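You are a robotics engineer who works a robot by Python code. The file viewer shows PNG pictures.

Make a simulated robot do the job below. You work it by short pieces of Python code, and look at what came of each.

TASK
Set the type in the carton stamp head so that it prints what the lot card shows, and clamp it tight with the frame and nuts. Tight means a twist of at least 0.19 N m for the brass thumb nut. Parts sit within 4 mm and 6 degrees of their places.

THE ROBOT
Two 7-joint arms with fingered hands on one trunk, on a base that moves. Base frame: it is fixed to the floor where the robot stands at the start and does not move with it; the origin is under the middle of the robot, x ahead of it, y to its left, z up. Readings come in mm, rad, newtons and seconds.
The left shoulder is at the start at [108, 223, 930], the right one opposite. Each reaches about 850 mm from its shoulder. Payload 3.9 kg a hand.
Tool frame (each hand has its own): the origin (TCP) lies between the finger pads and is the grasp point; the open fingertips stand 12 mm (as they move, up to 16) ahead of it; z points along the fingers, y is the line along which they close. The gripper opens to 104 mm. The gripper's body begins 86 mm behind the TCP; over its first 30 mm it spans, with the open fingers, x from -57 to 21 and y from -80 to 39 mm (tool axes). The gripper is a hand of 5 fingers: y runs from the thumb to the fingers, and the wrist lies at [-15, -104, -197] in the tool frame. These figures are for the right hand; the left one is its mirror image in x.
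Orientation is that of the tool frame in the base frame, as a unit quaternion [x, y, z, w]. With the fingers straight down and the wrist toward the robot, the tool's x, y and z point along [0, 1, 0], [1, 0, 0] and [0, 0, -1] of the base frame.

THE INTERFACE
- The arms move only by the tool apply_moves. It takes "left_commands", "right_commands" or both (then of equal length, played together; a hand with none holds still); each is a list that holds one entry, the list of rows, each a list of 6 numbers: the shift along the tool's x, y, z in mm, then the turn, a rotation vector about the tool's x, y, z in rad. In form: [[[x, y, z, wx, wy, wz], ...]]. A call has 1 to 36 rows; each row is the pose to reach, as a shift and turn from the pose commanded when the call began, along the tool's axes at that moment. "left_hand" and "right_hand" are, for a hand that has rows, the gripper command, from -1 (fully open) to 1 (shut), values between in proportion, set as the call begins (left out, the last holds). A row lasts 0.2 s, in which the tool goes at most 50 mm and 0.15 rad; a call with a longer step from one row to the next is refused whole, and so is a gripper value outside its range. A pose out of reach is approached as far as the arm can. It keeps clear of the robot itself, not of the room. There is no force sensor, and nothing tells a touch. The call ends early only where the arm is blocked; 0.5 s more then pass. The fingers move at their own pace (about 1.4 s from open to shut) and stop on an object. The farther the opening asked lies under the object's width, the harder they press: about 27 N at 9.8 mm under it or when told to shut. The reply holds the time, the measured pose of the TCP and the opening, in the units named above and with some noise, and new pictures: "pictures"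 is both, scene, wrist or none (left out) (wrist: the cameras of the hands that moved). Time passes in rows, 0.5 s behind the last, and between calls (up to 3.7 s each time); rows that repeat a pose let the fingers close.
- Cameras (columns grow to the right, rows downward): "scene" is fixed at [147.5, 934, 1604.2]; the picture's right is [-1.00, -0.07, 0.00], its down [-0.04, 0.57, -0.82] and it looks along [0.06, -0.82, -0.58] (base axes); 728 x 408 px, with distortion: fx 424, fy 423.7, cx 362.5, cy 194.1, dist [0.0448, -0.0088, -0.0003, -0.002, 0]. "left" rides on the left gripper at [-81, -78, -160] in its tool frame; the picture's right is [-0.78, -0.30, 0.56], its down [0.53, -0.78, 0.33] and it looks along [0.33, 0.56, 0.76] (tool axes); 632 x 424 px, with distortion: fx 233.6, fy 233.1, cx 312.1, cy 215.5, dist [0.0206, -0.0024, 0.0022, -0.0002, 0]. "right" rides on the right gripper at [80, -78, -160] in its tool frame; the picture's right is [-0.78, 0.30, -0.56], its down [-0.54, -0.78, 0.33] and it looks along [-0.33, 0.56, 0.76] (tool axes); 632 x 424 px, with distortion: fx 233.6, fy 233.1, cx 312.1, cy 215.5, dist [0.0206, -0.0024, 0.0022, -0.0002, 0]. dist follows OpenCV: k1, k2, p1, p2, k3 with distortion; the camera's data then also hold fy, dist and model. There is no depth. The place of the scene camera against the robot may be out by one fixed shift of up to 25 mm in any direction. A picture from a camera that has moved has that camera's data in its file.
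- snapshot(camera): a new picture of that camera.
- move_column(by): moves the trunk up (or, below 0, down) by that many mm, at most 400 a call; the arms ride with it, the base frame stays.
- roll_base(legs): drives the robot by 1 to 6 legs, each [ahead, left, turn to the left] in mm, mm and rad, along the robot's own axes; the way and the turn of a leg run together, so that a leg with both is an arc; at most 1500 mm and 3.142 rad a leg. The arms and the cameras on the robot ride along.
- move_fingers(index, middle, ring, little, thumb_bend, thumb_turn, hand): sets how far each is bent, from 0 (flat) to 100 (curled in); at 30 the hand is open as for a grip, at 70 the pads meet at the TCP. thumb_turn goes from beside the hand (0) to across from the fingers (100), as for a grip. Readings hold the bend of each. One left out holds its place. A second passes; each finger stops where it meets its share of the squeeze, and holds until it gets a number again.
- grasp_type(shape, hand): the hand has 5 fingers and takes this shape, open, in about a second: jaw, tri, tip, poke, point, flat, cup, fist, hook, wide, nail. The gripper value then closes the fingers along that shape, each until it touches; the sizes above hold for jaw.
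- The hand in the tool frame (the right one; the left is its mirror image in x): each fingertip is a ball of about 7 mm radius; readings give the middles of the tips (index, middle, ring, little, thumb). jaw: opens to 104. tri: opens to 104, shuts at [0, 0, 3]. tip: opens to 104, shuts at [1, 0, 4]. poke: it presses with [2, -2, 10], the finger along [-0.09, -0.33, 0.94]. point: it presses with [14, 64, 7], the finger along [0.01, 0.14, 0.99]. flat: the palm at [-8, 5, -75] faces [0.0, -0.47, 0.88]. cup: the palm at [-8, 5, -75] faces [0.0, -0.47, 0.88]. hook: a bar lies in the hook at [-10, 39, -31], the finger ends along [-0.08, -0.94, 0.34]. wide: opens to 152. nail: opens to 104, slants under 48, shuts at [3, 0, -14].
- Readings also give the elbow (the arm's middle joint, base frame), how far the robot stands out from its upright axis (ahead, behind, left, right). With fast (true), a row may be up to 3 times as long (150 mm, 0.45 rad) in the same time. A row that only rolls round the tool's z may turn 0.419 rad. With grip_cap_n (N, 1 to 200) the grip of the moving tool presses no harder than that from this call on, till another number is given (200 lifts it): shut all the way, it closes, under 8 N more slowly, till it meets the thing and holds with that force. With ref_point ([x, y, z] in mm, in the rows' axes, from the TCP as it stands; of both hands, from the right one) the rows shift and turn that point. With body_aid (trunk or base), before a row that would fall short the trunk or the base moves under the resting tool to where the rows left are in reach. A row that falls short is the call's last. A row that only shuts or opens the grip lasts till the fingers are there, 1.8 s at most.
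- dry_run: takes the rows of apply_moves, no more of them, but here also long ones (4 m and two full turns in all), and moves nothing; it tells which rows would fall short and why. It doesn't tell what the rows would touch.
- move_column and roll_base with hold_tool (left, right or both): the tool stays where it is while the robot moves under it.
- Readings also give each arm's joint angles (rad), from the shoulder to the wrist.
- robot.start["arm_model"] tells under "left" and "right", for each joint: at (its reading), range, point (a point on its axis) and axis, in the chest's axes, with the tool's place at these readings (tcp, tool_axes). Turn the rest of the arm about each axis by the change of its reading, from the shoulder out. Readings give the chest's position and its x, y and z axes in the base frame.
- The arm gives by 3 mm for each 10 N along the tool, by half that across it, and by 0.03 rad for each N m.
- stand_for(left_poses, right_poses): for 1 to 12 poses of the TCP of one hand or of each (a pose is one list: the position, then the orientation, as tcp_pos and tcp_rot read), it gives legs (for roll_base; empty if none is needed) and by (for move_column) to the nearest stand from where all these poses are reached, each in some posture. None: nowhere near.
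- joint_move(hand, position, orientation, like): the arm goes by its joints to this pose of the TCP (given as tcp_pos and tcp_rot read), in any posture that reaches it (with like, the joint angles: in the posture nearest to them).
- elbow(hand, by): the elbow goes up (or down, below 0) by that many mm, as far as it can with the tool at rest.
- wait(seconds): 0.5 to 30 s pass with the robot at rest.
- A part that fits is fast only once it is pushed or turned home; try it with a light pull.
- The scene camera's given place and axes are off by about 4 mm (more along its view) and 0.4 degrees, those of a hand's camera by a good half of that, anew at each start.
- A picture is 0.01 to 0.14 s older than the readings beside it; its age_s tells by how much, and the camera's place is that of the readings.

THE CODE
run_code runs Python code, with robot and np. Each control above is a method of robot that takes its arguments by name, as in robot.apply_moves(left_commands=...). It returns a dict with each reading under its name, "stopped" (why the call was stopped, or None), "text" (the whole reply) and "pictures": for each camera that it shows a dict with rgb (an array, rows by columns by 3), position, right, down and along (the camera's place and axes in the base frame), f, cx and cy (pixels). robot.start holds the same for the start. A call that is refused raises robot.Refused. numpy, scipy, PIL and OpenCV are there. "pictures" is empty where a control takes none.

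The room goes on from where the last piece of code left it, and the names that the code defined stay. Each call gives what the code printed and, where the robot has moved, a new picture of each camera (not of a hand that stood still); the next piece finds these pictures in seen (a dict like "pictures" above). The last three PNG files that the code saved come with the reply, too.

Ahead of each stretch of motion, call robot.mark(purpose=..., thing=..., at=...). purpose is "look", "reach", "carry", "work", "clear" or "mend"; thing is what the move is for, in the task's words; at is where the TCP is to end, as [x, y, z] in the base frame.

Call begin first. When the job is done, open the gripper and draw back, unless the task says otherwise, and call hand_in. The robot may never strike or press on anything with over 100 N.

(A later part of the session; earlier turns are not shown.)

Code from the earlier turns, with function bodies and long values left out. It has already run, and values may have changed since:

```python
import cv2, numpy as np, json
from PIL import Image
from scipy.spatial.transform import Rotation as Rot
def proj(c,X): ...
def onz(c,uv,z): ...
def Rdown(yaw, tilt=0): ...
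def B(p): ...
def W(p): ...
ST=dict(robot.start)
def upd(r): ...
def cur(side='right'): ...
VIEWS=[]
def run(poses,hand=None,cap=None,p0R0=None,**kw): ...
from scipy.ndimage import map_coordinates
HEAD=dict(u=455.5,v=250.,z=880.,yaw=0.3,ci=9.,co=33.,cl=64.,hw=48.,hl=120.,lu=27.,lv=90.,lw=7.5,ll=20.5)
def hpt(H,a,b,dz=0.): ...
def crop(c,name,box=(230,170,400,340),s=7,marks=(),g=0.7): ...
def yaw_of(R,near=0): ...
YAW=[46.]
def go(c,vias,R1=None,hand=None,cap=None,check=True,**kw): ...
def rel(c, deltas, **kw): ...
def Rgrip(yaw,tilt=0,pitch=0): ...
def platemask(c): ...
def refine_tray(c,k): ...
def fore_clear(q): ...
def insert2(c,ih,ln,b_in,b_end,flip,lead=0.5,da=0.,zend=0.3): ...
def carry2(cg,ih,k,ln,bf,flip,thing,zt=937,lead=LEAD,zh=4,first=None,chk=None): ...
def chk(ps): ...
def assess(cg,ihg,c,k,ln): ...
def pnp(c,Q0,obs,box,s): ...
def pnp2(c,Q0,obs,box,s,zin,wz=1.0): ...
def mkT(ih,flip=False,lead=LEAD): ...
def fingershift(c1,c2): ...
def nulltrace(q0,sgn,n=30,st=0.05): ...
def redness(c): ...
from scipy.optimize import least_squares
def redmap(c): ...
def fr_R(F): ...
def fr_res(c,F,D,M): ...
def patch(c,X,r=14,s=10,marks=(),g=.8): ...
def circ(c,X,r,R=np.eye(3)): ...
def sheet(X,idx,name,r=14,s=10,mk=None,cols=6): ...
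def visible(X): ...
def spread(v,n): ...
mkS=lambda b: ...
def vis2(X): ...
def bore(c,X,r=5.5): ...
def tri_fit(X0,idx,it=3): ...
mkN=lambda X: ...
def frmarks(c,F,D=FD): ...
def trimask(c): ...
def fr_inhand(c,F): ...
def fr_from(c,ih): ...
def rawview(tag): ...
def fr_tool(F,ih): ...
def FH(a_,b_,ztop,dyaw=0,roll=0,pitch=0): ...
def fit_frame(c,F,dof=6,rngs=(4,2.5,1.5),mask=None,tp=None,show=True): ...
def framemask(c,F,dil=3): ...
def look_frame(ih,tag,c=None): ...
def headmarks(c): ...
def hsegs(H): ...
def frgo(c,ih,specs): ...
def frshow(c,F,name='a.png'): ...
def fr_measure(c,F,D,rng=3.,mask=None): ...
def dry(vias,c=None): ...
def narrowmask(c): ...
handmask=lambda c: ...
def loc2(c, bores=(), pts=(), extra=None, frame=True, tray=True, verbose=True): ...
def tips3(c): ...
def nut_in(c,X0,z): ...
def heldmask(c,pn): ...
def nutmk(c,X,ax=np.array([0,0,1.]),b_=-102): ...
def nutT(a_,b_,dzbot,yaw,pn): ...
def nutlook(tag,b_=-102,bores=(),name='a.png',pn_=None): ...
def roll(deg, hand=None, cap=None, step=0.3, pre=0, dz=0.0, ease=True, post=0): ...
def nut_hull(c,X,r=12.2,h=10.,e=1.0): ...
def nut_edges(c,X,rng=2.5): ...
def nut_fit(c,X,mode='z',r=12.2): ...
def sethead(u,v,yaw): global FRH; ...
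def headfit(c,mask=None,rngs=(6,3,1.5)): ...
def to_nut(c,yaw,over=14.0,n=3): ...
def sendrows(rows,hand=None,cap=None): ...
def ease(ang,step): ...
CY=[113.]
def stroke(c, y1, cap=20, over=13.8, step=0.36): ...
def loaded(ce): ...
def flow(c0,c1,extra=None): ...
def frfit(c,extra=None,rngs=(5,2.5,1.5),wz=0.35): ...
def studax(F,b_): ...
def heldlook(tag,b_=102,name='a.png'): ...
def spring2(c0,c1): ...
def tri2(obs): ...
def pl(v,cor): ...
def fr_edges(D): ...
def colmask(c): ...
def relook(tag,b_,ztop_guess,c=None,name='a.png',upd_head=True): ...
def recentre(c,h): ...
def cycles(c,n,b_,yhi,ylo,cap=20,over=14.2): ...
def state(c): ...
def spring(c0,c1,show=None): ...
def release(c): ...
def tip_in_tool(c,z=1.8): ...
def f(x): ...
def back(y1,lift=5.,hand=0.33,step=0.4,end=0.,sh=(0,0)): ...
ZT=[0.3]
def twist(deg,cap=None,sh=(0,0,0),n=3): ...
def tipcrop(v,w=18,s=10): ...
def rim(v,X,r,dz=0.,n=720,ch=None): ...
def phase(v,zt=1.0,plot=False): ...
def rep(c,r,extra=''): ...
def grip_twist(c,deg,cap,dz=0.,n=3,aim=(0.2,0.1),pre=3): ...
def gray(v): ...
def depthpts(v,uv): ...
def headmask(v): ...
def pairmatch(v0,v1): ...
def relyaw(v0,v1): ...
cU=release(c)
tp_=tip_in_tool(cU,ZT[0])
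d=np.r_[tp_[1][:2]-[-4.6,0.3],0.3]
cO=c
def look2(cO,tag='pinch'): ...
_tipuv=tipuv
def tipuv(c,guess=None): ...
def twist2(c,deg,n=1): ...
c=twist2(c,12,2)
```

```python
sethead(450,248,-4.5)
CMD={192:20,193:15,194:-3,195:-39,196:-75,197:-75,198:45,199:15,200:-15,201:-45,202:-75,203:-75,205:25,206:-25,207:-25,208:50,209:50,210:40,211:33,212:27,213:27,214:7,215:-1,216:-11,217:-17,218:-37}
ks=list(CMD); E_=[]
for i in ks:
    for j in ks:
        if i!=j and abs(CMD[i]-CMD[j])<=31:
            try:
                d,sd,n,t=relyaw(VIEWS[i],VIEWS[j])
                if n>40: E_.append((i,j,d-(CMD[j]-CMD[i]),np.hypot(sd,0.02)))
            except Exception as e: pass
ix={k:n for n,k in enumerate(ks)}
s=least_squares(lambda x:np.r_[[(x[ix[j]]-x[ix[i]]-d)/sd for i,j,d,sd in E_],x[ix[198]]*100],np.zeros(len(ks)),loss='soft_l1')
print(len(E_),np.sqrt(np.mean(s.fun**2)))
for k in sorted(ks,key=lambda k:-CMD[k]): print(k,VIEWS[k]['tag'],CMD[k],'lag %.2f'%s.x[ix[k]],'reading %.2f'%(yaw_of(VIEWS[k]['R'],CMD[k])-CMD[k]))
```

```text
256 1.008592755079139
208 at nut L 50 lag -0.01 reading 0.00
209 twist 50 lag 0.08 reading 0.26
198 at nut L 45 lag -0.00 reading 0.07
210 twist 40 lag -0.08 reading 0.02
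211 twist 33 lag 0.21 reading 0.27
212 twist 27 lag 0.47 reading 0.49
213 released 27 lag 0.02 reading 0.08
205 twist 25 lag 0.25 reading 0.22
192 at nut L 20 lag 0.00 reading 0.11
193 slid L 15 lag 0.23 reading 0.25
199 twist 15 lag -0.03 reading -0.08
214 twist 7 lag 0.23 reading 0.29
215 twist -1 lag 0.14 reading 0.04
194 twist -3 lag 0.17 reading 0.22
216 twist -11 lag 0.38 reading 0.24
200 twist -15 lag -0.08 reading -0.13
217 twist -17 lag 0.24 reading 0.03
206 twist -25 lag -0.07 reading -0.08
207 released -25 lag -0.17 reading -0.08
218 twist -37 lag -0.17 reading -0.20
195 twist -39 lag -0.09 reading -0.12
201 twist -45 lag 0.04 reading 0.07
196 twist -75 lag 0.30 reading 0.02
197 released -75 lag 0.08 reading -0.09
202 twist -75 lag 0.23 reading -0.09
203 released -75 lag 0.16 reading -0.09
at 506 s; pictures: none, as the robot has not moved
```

```python
cT=c; R0_=c['tR']; p0=c['tp']
Xn=p0+R0_@c['n_']; Rg=Rdown(47)@Rot.from_euler('x',-0.02).as_matrix(); 
# commanded height lies about 1 mm under the present one (the thumb leans on the frame)
pg=Xn-Rg@np.array([-2.0,0.6,0]); pg[2]=p0[2]+0.2
ps=[]
for f,dz in ((0,3.5),(.2,4.5),(.45,4.5),(.7,4.5),(.92,3.5),(1,1.5),(1,0)):
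    R=R0_@Rot.from_rotvec(Rot.from_matrix(R0_.T@Rg).as_rotvec()*f).as_matrix(); ps.append((p0+(pg-p0)*f+[0,0,dz],R))
r=run(ps,hand=0.33,p0R0=(p0,R0_)); CY[0]=YAW[0]=47; ZT[0]=1.1
c=rawview('at nut L'); print(tip_in_tool(c,ZT[0]),phase(c,1.8),c['tips'][[0,1,4]].tolist())
Image.fromarray(crop(c,None,box=(265,205,345,285),s=9,g=.6)).save('a.png')
```

```text
t 507.7 B [452.4 354.8 897.1] err [-2.6  0.4 -0.8] rot err deg [ 0.07  0.11 -0.18] gap 35.7 tips [9.1, 22.9, 4.0] [0.1, -24.9, 3.1] q [2.423, 0.771, -1.517, 2.201, 1.621, -1.206, 0.838] stopped None
(array([312.57, 255.87]), array([-5.14,  2.8 ,  1.15])) (np.float64(11.943861887440232), np.float64(10.018481206816006), np.float64(4.240656257688755)) [[9.1, 22.9, 4.0], [-8.8, 24.5, 3.9], [0.1, -24.9, 3.1]]
at 508 s; pictures: scene, right, a.png
```

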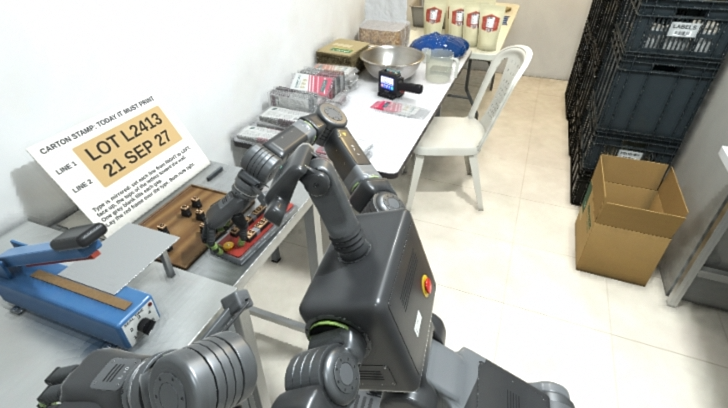

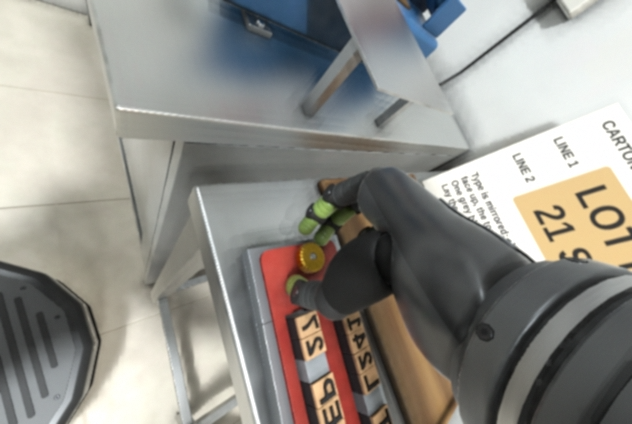

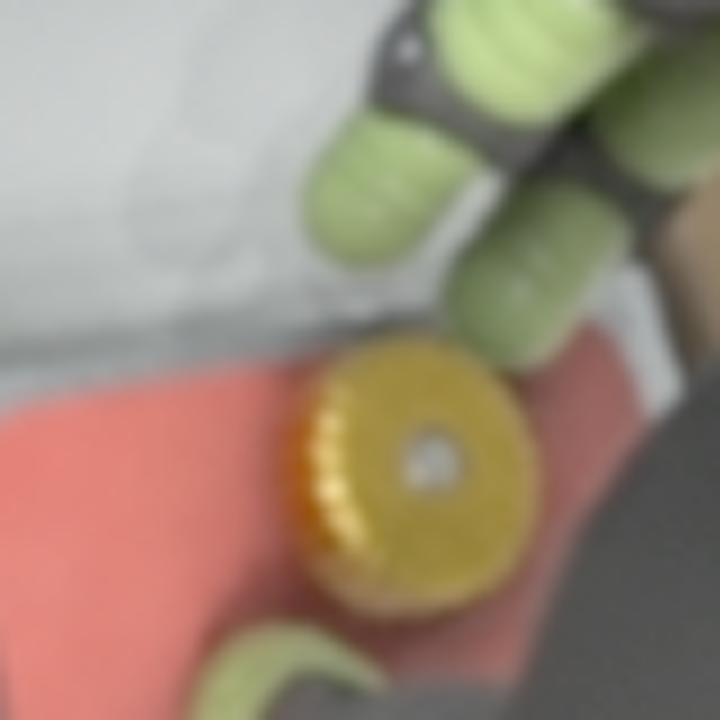

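```python
def windup(c0,c1,deg):
    d=relyaw(c0,c1); d2=relyaw(c1,c0); w=(d[0]/d[1]**2-d2[0]/d2[1]**2)/(1/d[1]**2+1/d2[1]**2)+deg; print('      wind-up %+.2f deg (%.2f / %.2f)'%(w,d[0]+deg,-d2[0]+deg)); return w
cO=c
r=sendrows([np.r_[-3.1,2.2,0,0,0,0]]*1); c=rawview('at nut L'); print(tip_in_tool(c,ZT[0])); cO=c
c,stop=grip_twist(c,22,22,n=2,aim=(-2.0,0.8)); WU=windup(cO,c,22)
```

```text
(array([309.22, 257.07]), array([-2.51,  0.23,  1.1 ]))
t 510.6 corr [-0.5 -0.6  0. ] yaw 25 B [456.6 352.6 896.1] lag -0.35 shear -5.2 tips [[9.3, 12.2, 3.2], [-9.8, 12.6, 3.0], [-5.5, -8.4, 1.1]] circle [-0.4  3.6 13. ] tip [-0.4   4.05] 
      knurl bench 9.6 in hand 14.9 amp 6.1
      wind-up -0.26 deg (-0.22 / -0.28)
at 511 s; pictures: scene, right, a.png
```

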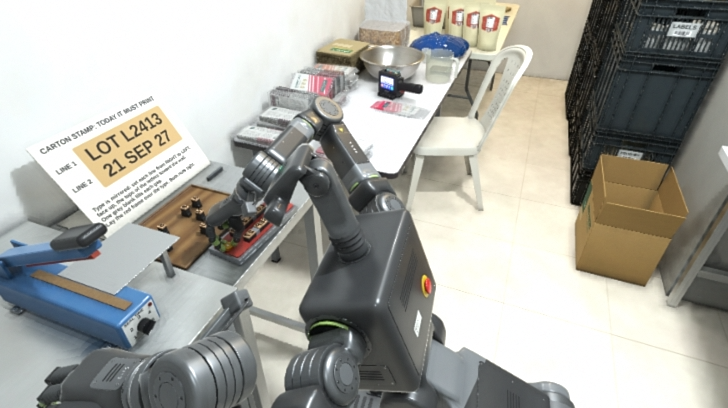

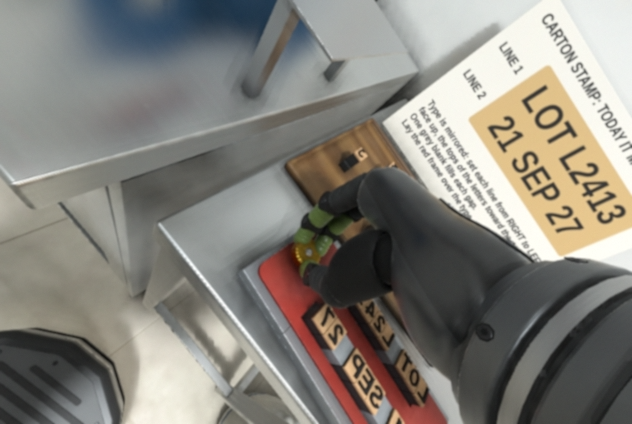

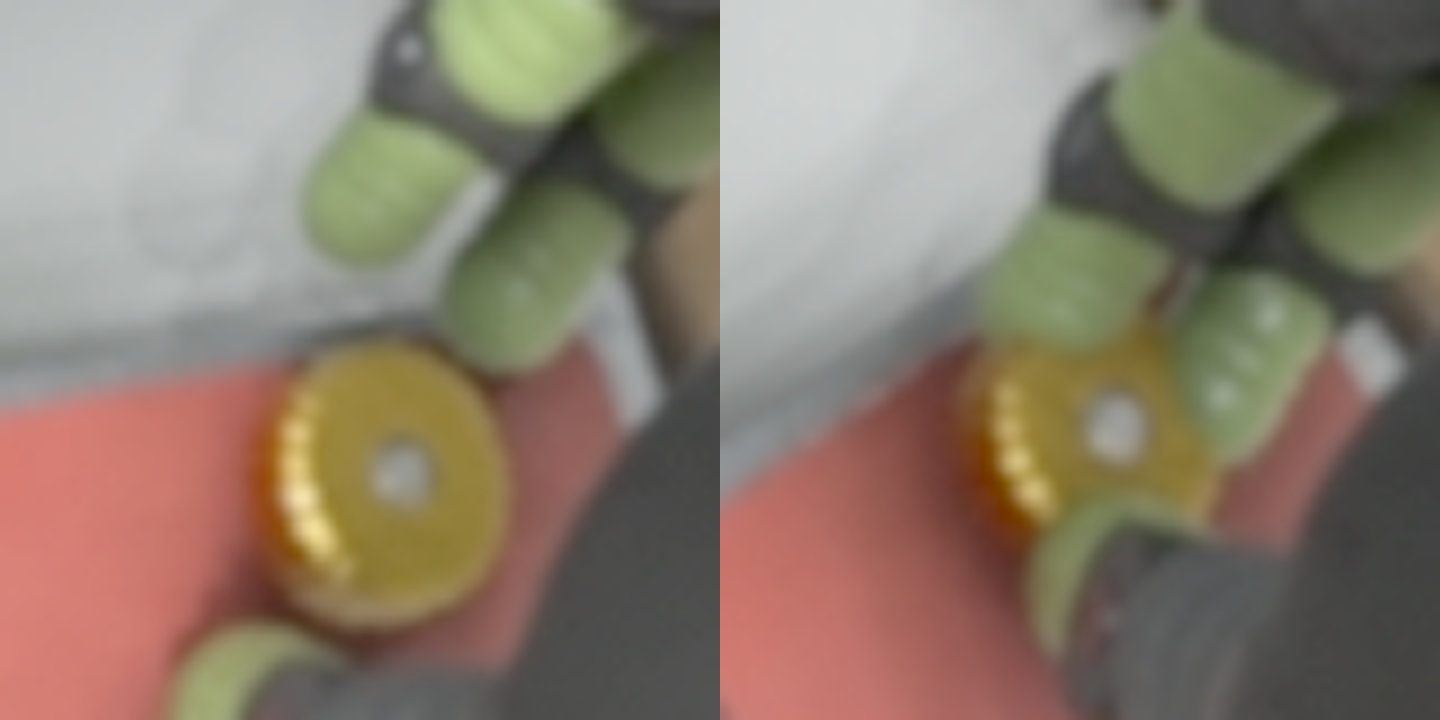

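```python
cT=c; cU=release(c); tp_=tip_in_tool(cU,ZT[0]); print(tp_,phase(cU,1.8))
d=np.r_[tp_[1][:2]-[-4.5,0.2],0.2]; print(d)
r=sendrows([np.r_[d*.6,0,0,0],np.r_[d,0,0,0]]); ZT[0]-=0.2
c=rawview('offset open'); print(tip_in_tool(c,ZT[0]),phase(c,1.6),c['tips'][[0,1,4]].tolist(),[B(v['tcp'])[2].round(1) for v in VIEWS[220:]])
Image.fromarray(np.hstack([crop(v,None,box=(265,205,345,285),s=9,g=.6) for v in VIEWS[-2:]])).save('a.png')
```

```text
t 512.4 lag -0.19 [[9.4, 24.9, 4.1], [-7.9, 25.4, 3.9], [0.2, -26.5, 3.4]]
n 234 near 4 turn deg (u,v,z) [ 0.106 -0.019  0.19 ] TCP shift [0.07 0.81 1.43] sd [0.01 0.01 0.01 0.06 0.07 0.07] mad 0.08 -> twist -0.11 N m
(array([308.22, 252.63]), array([-0.32,  3.25,  1.15])) (np.float64(11.38307633078428), np.float64(1.5794807408470035), np.float64(6.439760007749045))
[4.18 3.05 0.2 ]
(array([310.54, 257.53]), array([-3.7 ,  0.39,  0.89])) (np.float64(10.793463579319464), np.float64(1.024855016054243), np.float64(5.877094071323977)) [[9.4, 24.9, 4.1], [-7.9, 25.4, 3.9], [-0.5, -28.5, 3.8]] [np.float64(895.9), np.float64(895.4), np.float64(895.2), np.float64(894.9), np.float64(896.0), np.float64(897.0), np.float64(897.8), np.float64(898.2), np.float64(897.1), np.float64(896.6), np.float64(896.1), np.float64(895.8), np.float64(898.3)]
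at 513 s; pictures: scene, right, a.png
```

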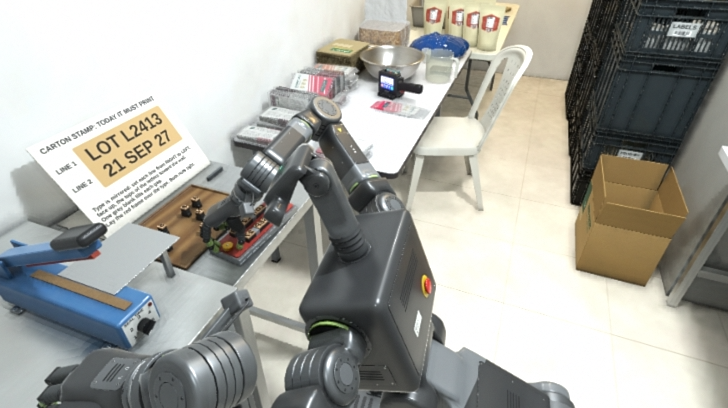

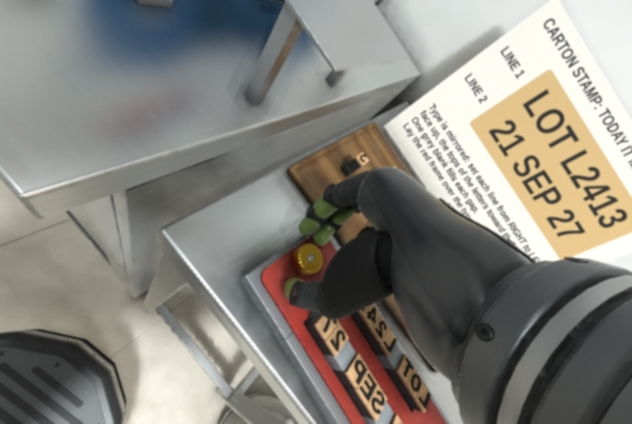

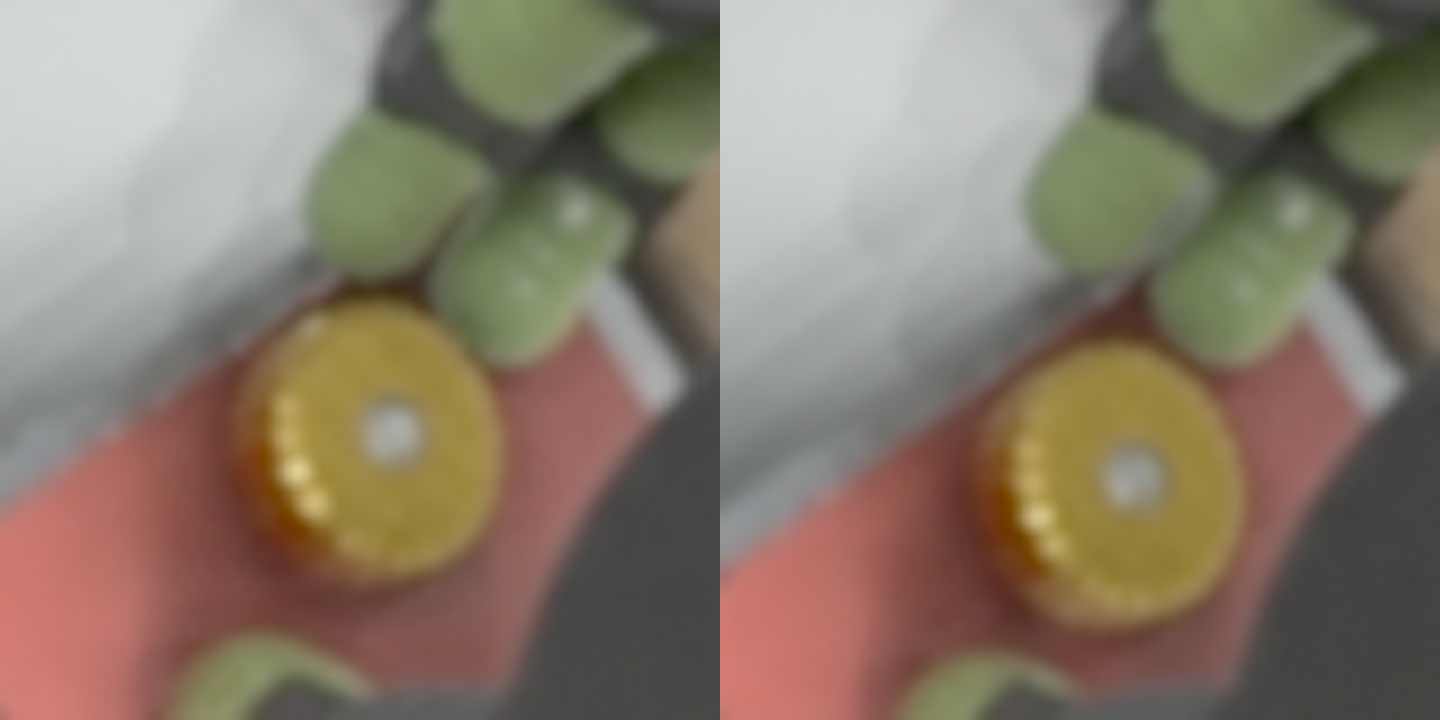

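```python
cO=c
r=sendrows([[0.6,0,-1.2,0,0,0]]*3,0.735,27); ZT[0]+=0.4
c=look2(cO); print(r['right_finger_gap'],B(cur()[0]).round(1)); spring(c,cO);
```

```text
t 514.4 bend [71.0, 68.0, 99.0, 100.0, 65.0, 100.0] tips [[8.7, 10.1, 1.1], [-9.5, 12.4, 1.6], [5.3, -1.8, -2.6]] nut [-2.8 -1.4  1.3] dist [16.3 15.4  8.1] knurl 15.0 5.1 amp 2.6
16.0 [457.  361.8 895.6]
n 235 near 5 turn deg (u,v,z) [-0.149  0.135 -0.081] TCP shift [-0.83 -2.42  0.39] sd [0.01 0.01 0.02 0.07 0.11 0.08] mad 0.09 -> twist 0.05 N m
at 515 s; pictures: scene, right, a.png
```

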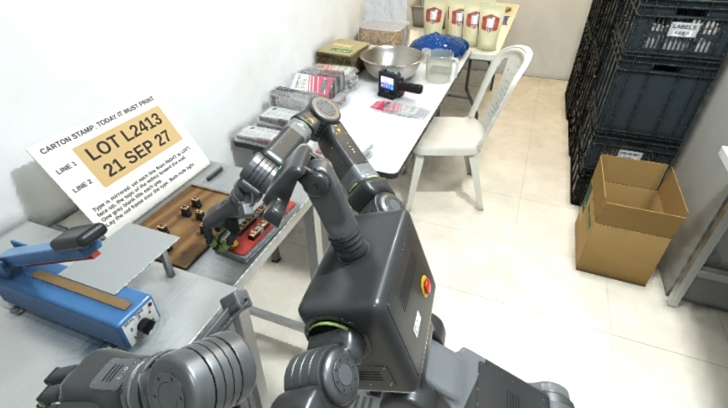

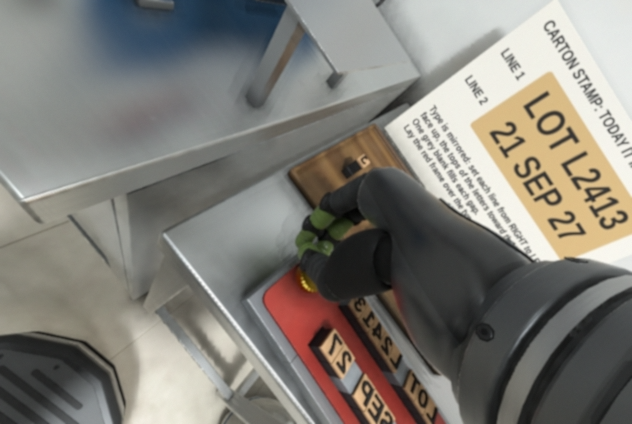

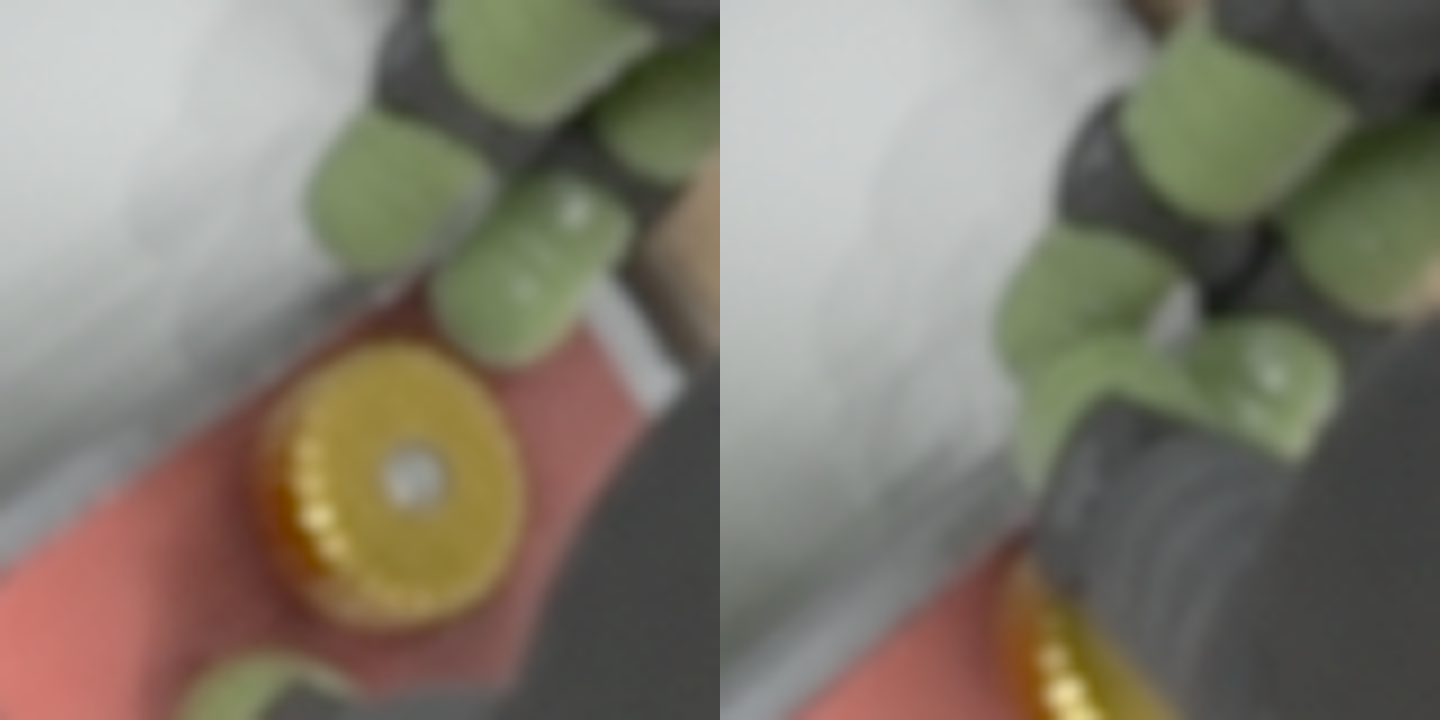

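```python
sethead(443,241.5,-3.3); F,M=frfit(c,colmask(c),rngs=(8,5,2.5,1.5),wz=1.)
Image.fromarray(crop(c,None,box=(230,220,470,424),s=4,g=.7,marks=frmarks(c,F))).save('b.png')
print(B(studax(F,102)).round(1),B(studax(F,-102)).round(1))
```

```text
frame [445.72 242.72 882.38 -92.49] 19 sd [0.55 0.13 0.3  0.34] rms 0.05
[450.4 344.8 882.4] [441.5 141.  882.4]
at 515 s; pictures: b.png
```

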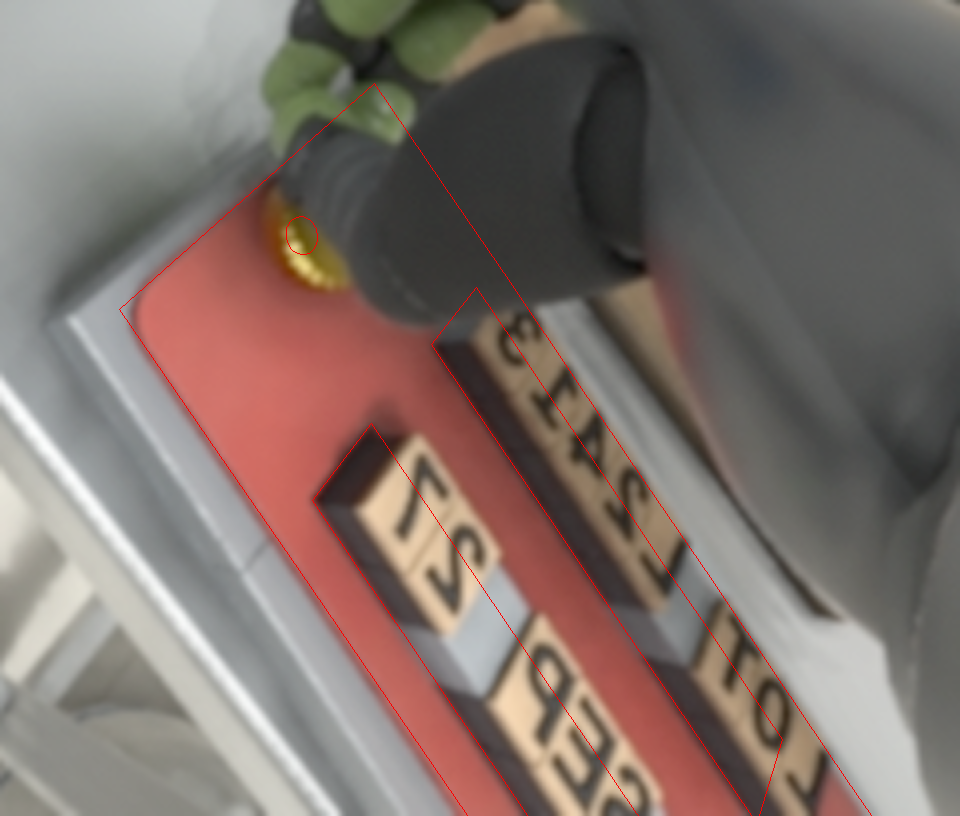

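```python
sethead(F[0]+.2,F[1]+.2,F[3]+90); g=B(studax(F,-102))
robot.mark(purpose='reach',thing='brass thumb nut',at=[float(x) for x in W(np.array([g[0],g[1],896.]))])
r=rel(c,[(0,0,7),(0,0,17)])
p0=B(cur()[0])
r=go(None,[(p0[0]-2,p0[1]-25,918,33),(g[0],g[1]+12,918,106),(g[0],g[1],910,110)],hand=0.30,wmax=8.3,v0=18,v1=10,blend=[(15,30),(25,8)]); CY[0]=110
c=rawview('hover nut R'); F,M=frfit(c,colmask(c),rngs=(6,4,2,1.2),wz=.2); sethead(F[0]+.2,F[1]+.2,F[3]+90)
c=relook('',-102,16,c=c); uv=tipuv(c,proj(c,c['ax']+[0,0,12.2])); print(uv,'tip at',B(np.array(onz(c,uv,c['F'][2]+12.2)).ravel()).round(2),'axis',B(c['ax']).round(2),'tool',B(c['tp']).round(2),fore_clear(ST['right_joint angles']))
```

```text
t 515.5 B [457.7 359.3 911.8] err [ 0.5 -0.7 -0.2] rot err deg [-0.03 -0.02 -0.21] gap 12.6 tips [7.9, 13.5, 3.7] [-0.1, -15.6, 2.0] q [2.548, 0.649, -1.56, 2.18, 1.569, -1.388, 1.285] stopped None
t 519.6 B [441.6 140.9 909.9] err [ 0.1 -0.2 -0.1] rot err deg [ 0.43  0.15 -0.05] gap 34.5 tips [8.3, 24.8, 3.5] [0.5, -25.9, 3.3] q [2.173, 1.23, -1.292, 1.854, 2.393, -1.682, -0.932] stopped None
14 rows
frame [445.05 243.21 881.83 -92.94] 55 sd [0.07 0.15 0.23 0.06] rms 0.10
frame [445.05 243.2  881.85 -92.94] 55 sd [0.1 0.1 0.2 0.1] | nut top over frame 13.25 (dr -0.37 n 32 e 0.29) off axis [ 0.27 -0.12] | tool over frame 28.30 nut in tool [-0.12  0.67 15.05] [[8.3, 24.8, 3.5], [-9.2, 24.9, 4.3], [0.5, -25.9, 3.3]]
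[297.14  258.422] tip at [439.68 141.14 894.05] axis [440.03 141.52 881.85] tool [440.41 140.63 910.15] 61.3
at 520 s; pictures: scene, right, a.png
```

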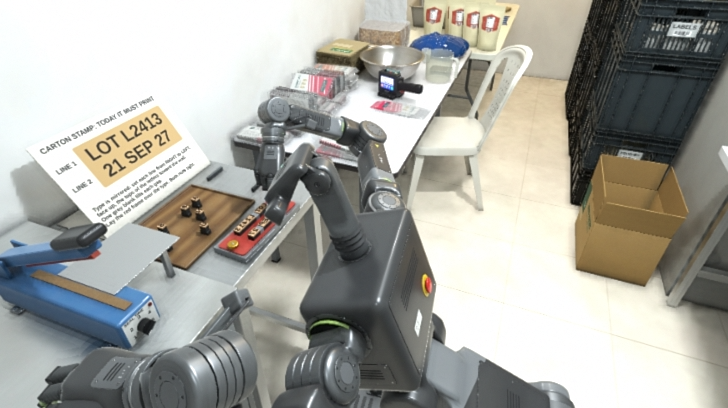

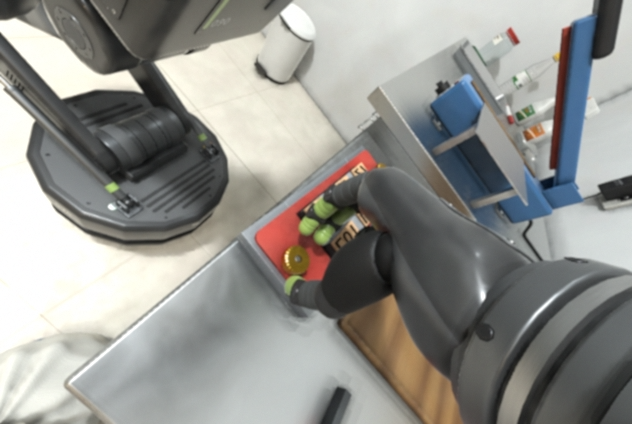

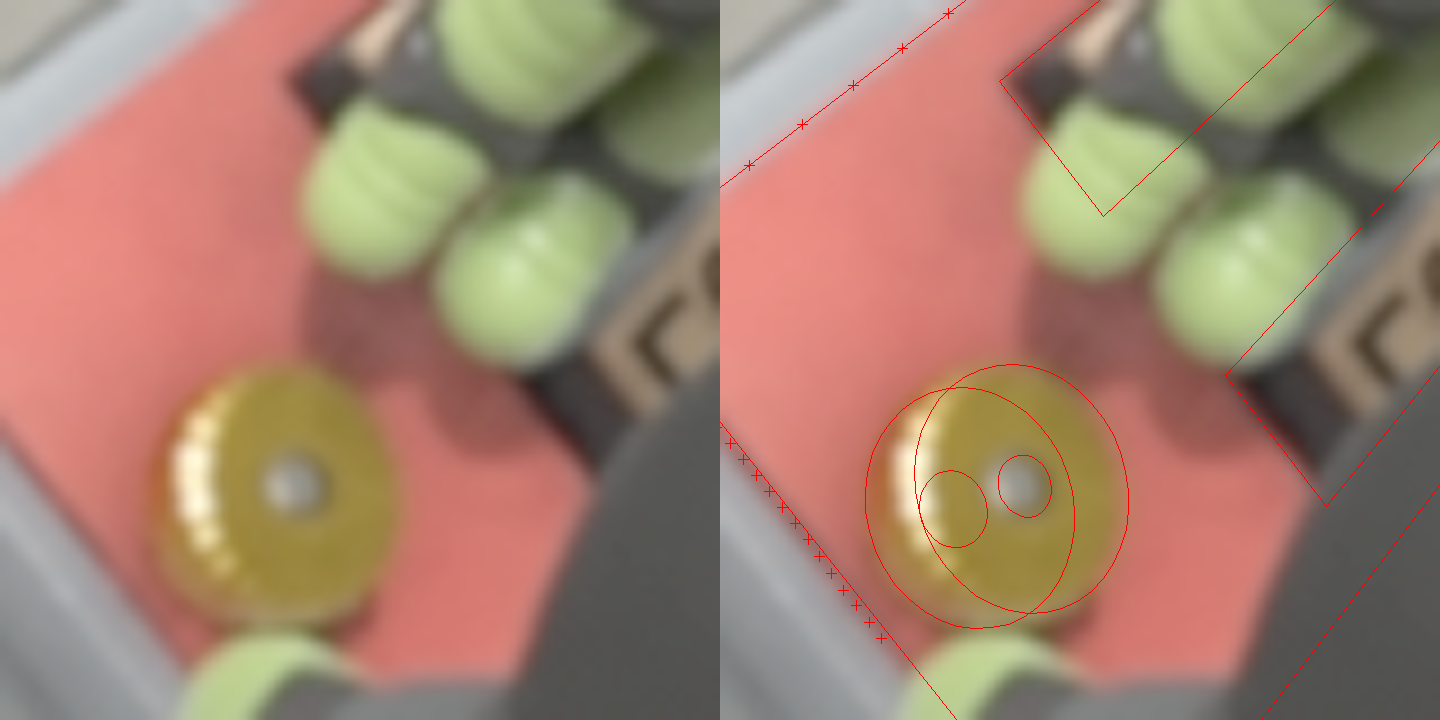

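```python
cHov=c
def fingershift(c0,c1):
    out=[]
    for box in ((298,216,322,236),(314,222,336,244),(284,274,306,298)):
        x0,y0,x1,y1=box; f=lambda v:(np.clip(v['rgb'][...,1].astype(np.float32)-v['rgb'][...,0]+4,0,14)/14).astype(np.float32)
        a_,b_=f(c0),f(c1); Y,Xx=np.mgrid[y0:y1,x0:x1].astype(float)
        s=least_squares(lambda d:(map_coordinates(b_,[Y+d[1],Xx+d[0]],order=1)-a_[y0:y1,x0:x1]).ravel(),[0.05,0.05],diff_step=None,x_scale=1); out.append(s.x.round(1).tolist())
    return out
Xn=W(np.array([439.85,141.3,0.])); Rg=Rdown(110)@Rot.from_euler('x',-0.03).as_matrix()
pg=Xn-Rg@np.array([0.1,0.3,3.]); pg[2]=c['F'][2]+15.3
ps=[(np.r_[pg[:2],c['tp'][2]+(pg[2]-c['tp'][2])*f],c['tR']@Rot.from_rotvec(Rot.from_matrix(c['tR'].T@Rg).as_rotvec()*min(1,f*1.4)).as_matrix()) for f in (.3,.75,1)]
r=run(ps,p0R0=(c['tp'],c['tR']))
c=relook('at nut R',-102,16); ZT[0]=c['tp'][2]-c['F'][2]-12.2; print(tip_in_tool(c,ZT[0]),phase(c,ZT[0]+.7),fingershift(cHov,c))
```

```text
t 520.5 B [440.2 141.7 898.4] err [0.1 0.7 1.2] rot err deg [-0.32  0.22 -0.05] gap 34.5 tips [8.3, 24.8, 3.5] [0.5, -25.9, 3.3] q [2.138, 1.251, -1.297, 1.869, 2.391, -1.656, -0.96] stopped None
frame [446.76 243.27 881.9  -92.88] 52 sd [0.1 0.1 0.2 0.1] | nut top over frame 12.91 (dr -0.17 n 29 e 0.35) off axis [ 0.16 -0.09] | tool over frame 15.36 nut in tool [-0.1   0.53  2.47] [[8.3, 24.8, 3.5], [-9.2, 24.9, 4.3], [0.5, -25.9, 3.3]]
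(array([305.25, 255.85]), array([0.28, 0.34, 3.17])) (np.float64(13.933382469240122), np.float64(8.899233595785802), np.float64(4.487857238481375)) [[0.3, 0.4], [-0.9, -0.7], [-0.4, 0.4]]
at 520 s; pictures: scene, right, a.png
```

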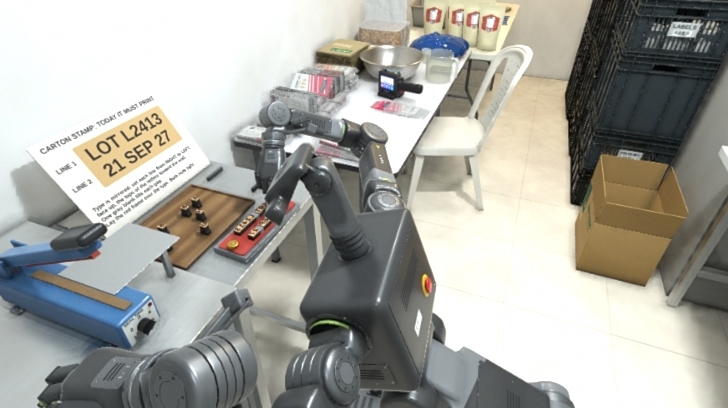

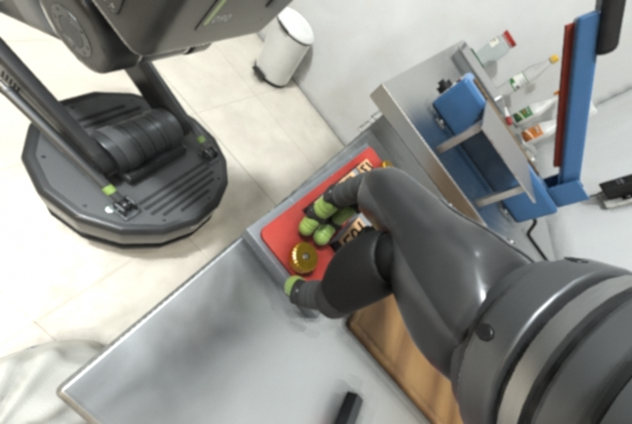

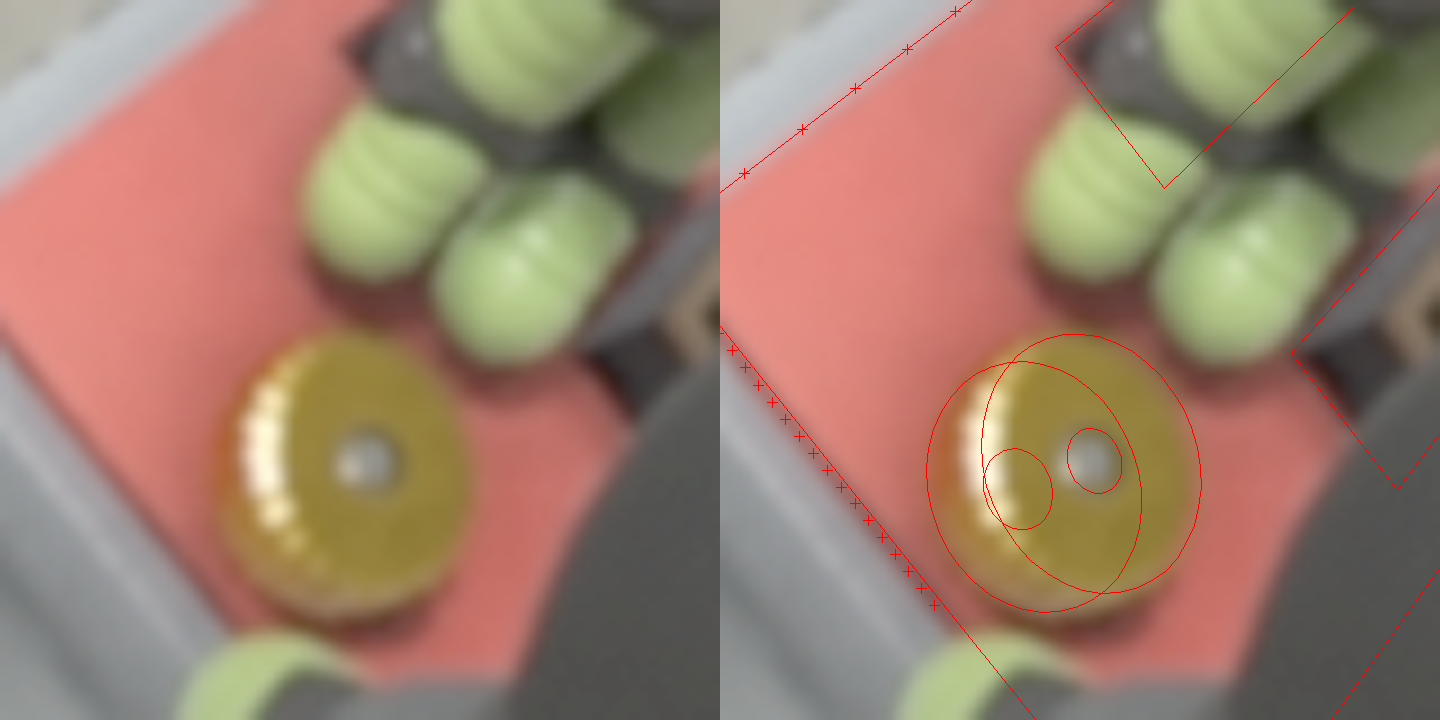

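```python
robot.mark(purpose='work',thing='brass thumb nut',at=[float(x) for x in cur()[0]-[0,0,1.2]])
ST8=dict(w=0.,ph=None)
def step(c,deg,cap=None,d=(0,0,0),pre=0,n=None):
    # turn clockwise about the vertical through the nut; optional close first
    d=np.array(d,float); n=n or max(1,int(np.ceil(deg/8.4))); ax_=c['tR'].T@np.array([0,0,-1.]); rows=[np.r_[d,0,0,0]]*pre+[np.r_[d,ax_*np.radians(deg)*s] for s in np.arange(1,n+1)/n]
    r=sendrows(rows,1 if cap else None,cap); CY[0]-=deg; YAW[0]=CY[0]; ZT[0]-=d[2]
    c2=rawview('twist'); n_=tip_in_tool(c2,ZT[0])[1]; T=c2['tips'][[0,1,4]]; dist=np.hypot(*(T[:,:2]-n_[:2]).T); ph=phase(c2,ZT[0]+.7); ph0=phase(c,ZT[0]+.7)
    try:
        a_,b_=relyaw(c,c2),relyaw(c2,c); w=(a_[0]/a_[1]**2-b_[0]/b_[1]**2)/(1/a_[1]**2+1/b_[1]**2)+deg
    except Exception: w=np.nan
    ST8['w']+=w; slip=(ph[1]-ph0[1]+2.5)%15-2.5
    print('t',r['time_s'],'yaw',CY[0],'B',B(c2['tcp']).round(1),'tips',T.tolist(),'nut',n_[:2].round(1),'dist',dist.round(1),'| knurl %.1f amp %.1f slip %.1f (stuck: %.1f)'%(ph[0],ph[2],slip,(deg+2.5)%15-2.5),'| wind %+.2f sum %+.2f lag %.2f'%(w,ST8['w'],yaw_of(c2['R'],CY[0])-CY[0]),r['stopped'] or '')
    Image.fromarray(np.hstack([crop(v,None,box=(265,205,345,285),s=9,g=.6) for v in (c,c2)])).save('a.png'); c2['n_']=n_; c2['dist']=dist; c2['slip']=slip
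    return c2
def headmask(v):
    m=np.zeros((424,632),np.uint8); b0=-135 if B(v['tp'])[1]<250 else -60; P=np.array([hpt(HEAD,a,b,z) for a in(-62,62) for b in(b0,b0+195) for z in(-18,20)]); cv2.fillConvexPoly(m,cv2.convexHull(proj(v,P).round().astype(np.int32)),1); return m>0
c=step(c,0,cap=12,d=(0,0.3,1.2),pre=2)
c=step(c,20)
```

```text
t 521.5 yaw 110 B [441.4 142.7 897.5] tips [[9.0, 14.2, 4.3], [-8.9, 14.3, 4.9], [-0.3, -21.9, 2.3]] nut [ 0.4 -2. ] dist [18.4 18.8 19.9] | knurl 14.3 amp 3.7 slip 0.4 (stuck: 0.0) | wind +0.09 sum +0.09 lag 0.06 
Traceback (most recent call last):
  File "code250", line 8, in step
    c2=rawview('twist'); n_=tip_in_tool(c2,ZT[0])[1]; T=c2['tips'][[0,1,4]]; dist=np.hypot(*(T[:,:2]-n_[:2]).T); ph=phase(c2,ZT[0]+.7); ph0=phase(c,ZT[0]+.7)
                                                                                                                                            ~~~~~^^^^^^^^^^^^
  File "code223", line 3, in phase
    uv=tipuv(v); X=np.array(onz(v,uv,(v['tp']+v['tR']@np.r_[0,0,zt])[2])).ravel()
                            ~~~^^^^^^^^^^^^^^^^^^^^^^^^^^^^^^^^^^^^^^^^^
  File "code2", line 22, in onz
    d=ray(c,uv); t=(z-c['position'][2])/d[...,2]
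  File "code2", line 17, in ray
    p=cv2.undistortPointsIter(np.array(uv,float).reshape(-1,1,2),camK(c),np.array(c['dist'],float),None,None,(3,50,1e-9)).reshape(-1,2)
      ~~~~~~~~~~~~~~~~~~~~~~~^^^^^^^^^^^^^^^^^^^^^^^^^^^^^^^^^^^^^^^^^^^^^^^^^^^^^^^^^^^^^^^^^^^^^^^^^^^^^^^^^^^^^^^^^^^^
cv2.error: OpenCV(4.12.0) /io/opencv/modules/calib3d/src/undistort.dispatch.cpp:362: error: (-215:Assertion failed) CV_IS_MAT(_distCoeffs) && (_distCoeffs->rows == 1 || _distCoeffs->cols == 1) && (_distCoeffs->rows*_distCoeffs->cols == 4 || _distCoeffs->rows*_distCoeffs->cols == 5 || _distCoeffs->rows*_distCoeffs->cols == 8 || _distCoeffs->rows*_distCoeffs->cols == 12 || _distCoeffs->rows*_distCoeffs->cols == 14) in function 'cvUndistortPointsInternal'
at 523 s; pictures: scene, right, a.png
```

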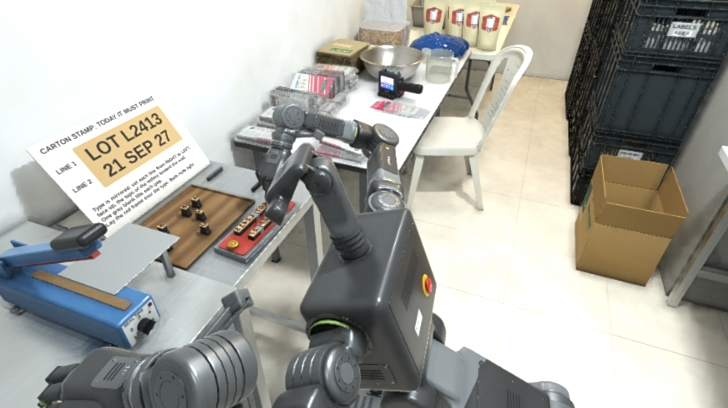

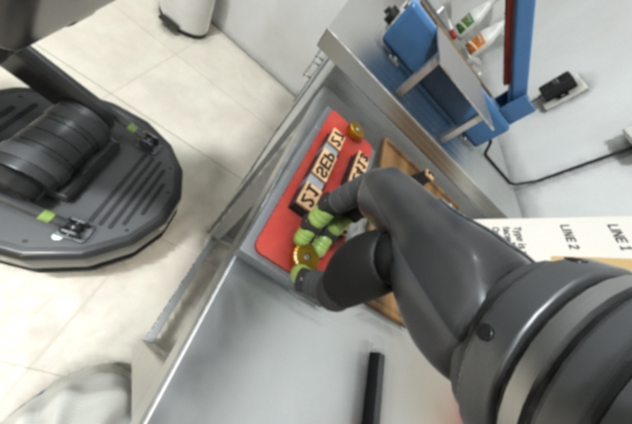

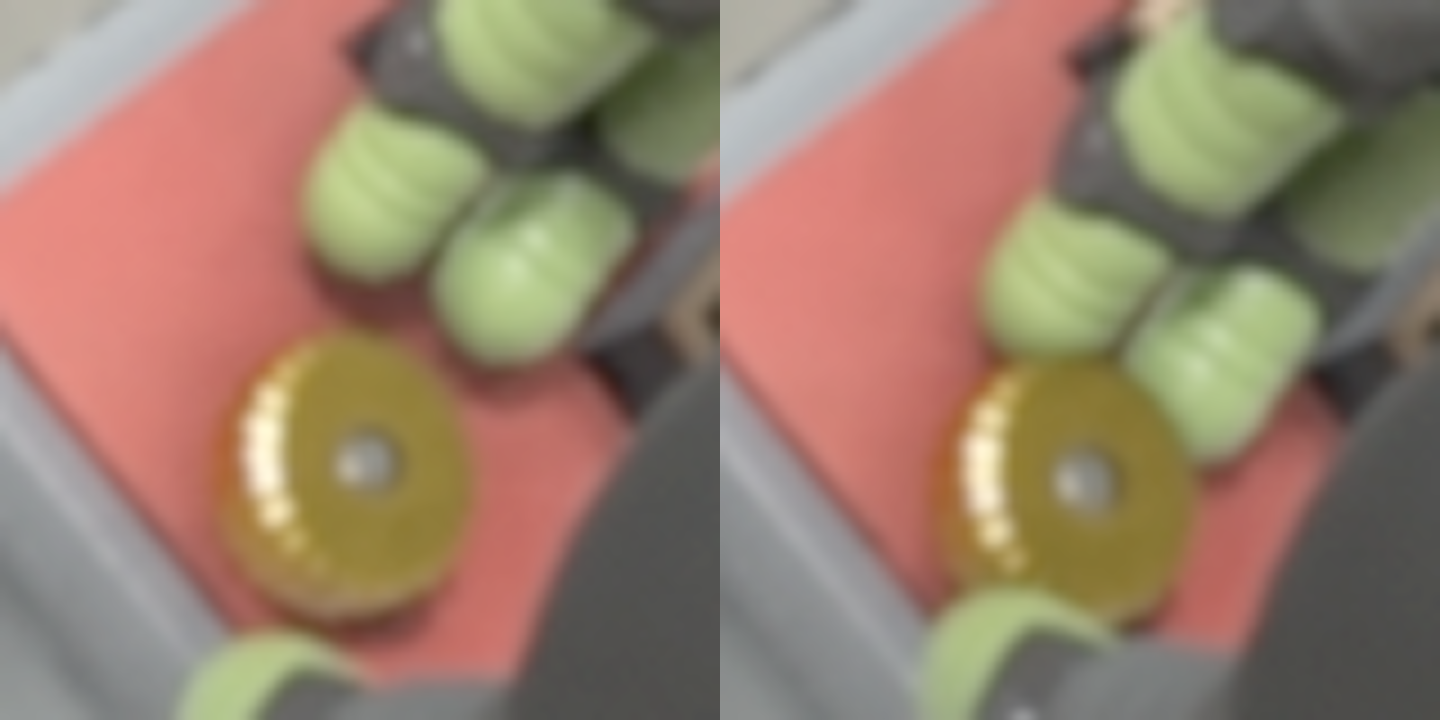

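```python
c['dist']=VIEWS[-1]['dist']
def evalstep(c,c2,deg,r=None):
    n_=tip_in_tool(c2,ZT[0])[1]; T=c2['tips'][[0,1,4]]; dd=np.hypot(*(T[:,:2]-n_[:2]).T); ph=phase(c2,ZT[0]+.7); ph0=phase(c,ZT[0]+.7)
    try:
        a_,b_=relyaw(c,c2),relyaw(c2,c); w=(a_[0]/a_[1]**2-b_[0]/b_[1]**2)/(1/a_[1]**2+1/b_[1]**2)+deg
    except Exception: w=0.
    ST8['w']+=w; slip=(ph[1]-ph0[1]+2.5)%15-2.5
    print('t',ST['time_s'],'yaw',CY[0],'B',B(c2['tcp']).round(1),'tips',T.tolist(),'nut',n_[:2].round(1),'dist',dd.round(1),'| knurl %.1f amp %.1f slip %.1f (stuck: %.1f)'%(ph[0],ph[2],slip,(deg+2.5)%15-2.5),'| wind %+.2f sum %+.2f lag %.2f'%(w,ST8['w'],yaw_of(c2['R'],CY[0])-CY[0]),ST['stopped'] or '')
    Image.fromarray(np.hstack([crop(v,None,box=(265,205,345,285),s=9,g=.6) for v in (c,c2)])).save('a.png'); c2['n_']=n_; c2['dd']=dd; c2['slip']=slip
    return c2
def step(c,deg,cap=None,d=(0,0,0),pre=0,n=None):
    d=np.array(d,float); n=n or max(1,int(np.ceil(deg/8.4))); ax_=c['tR'].T@np.array([0,0,-1.]); rows=[np.r_[d,0,0,0]]*pre+[np.r_[d,ax_*np.radians(deg)*s] for s in np.arange(1,n+1)/n]
    r=sendrows(rows,1 if cap else None,cap); CY[0]-=deg; YAW[0]=CY[0]; ZT[0]-=d[2]
    return evalstep(c,rawview('twist'),deg)
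c=evalstep(c,VIEWS[-1],20)
```

```text
t 522.7 yaw 90 B [441.5 141.5 898.3] tips [[8.9, 12.4, 2.7], [-9.2, 11.6, 2.8], [-0.7, -15.8, 2.2]] nut [-0.3 -0.1] dist [15.5 14.7 15.7] | knurl 9.2 amp 3.6 slip -0.3 (stuck: 5.0) | wind +0.20 sum +0.29 lag 0.17
at 523 s; pictures: a.png
```

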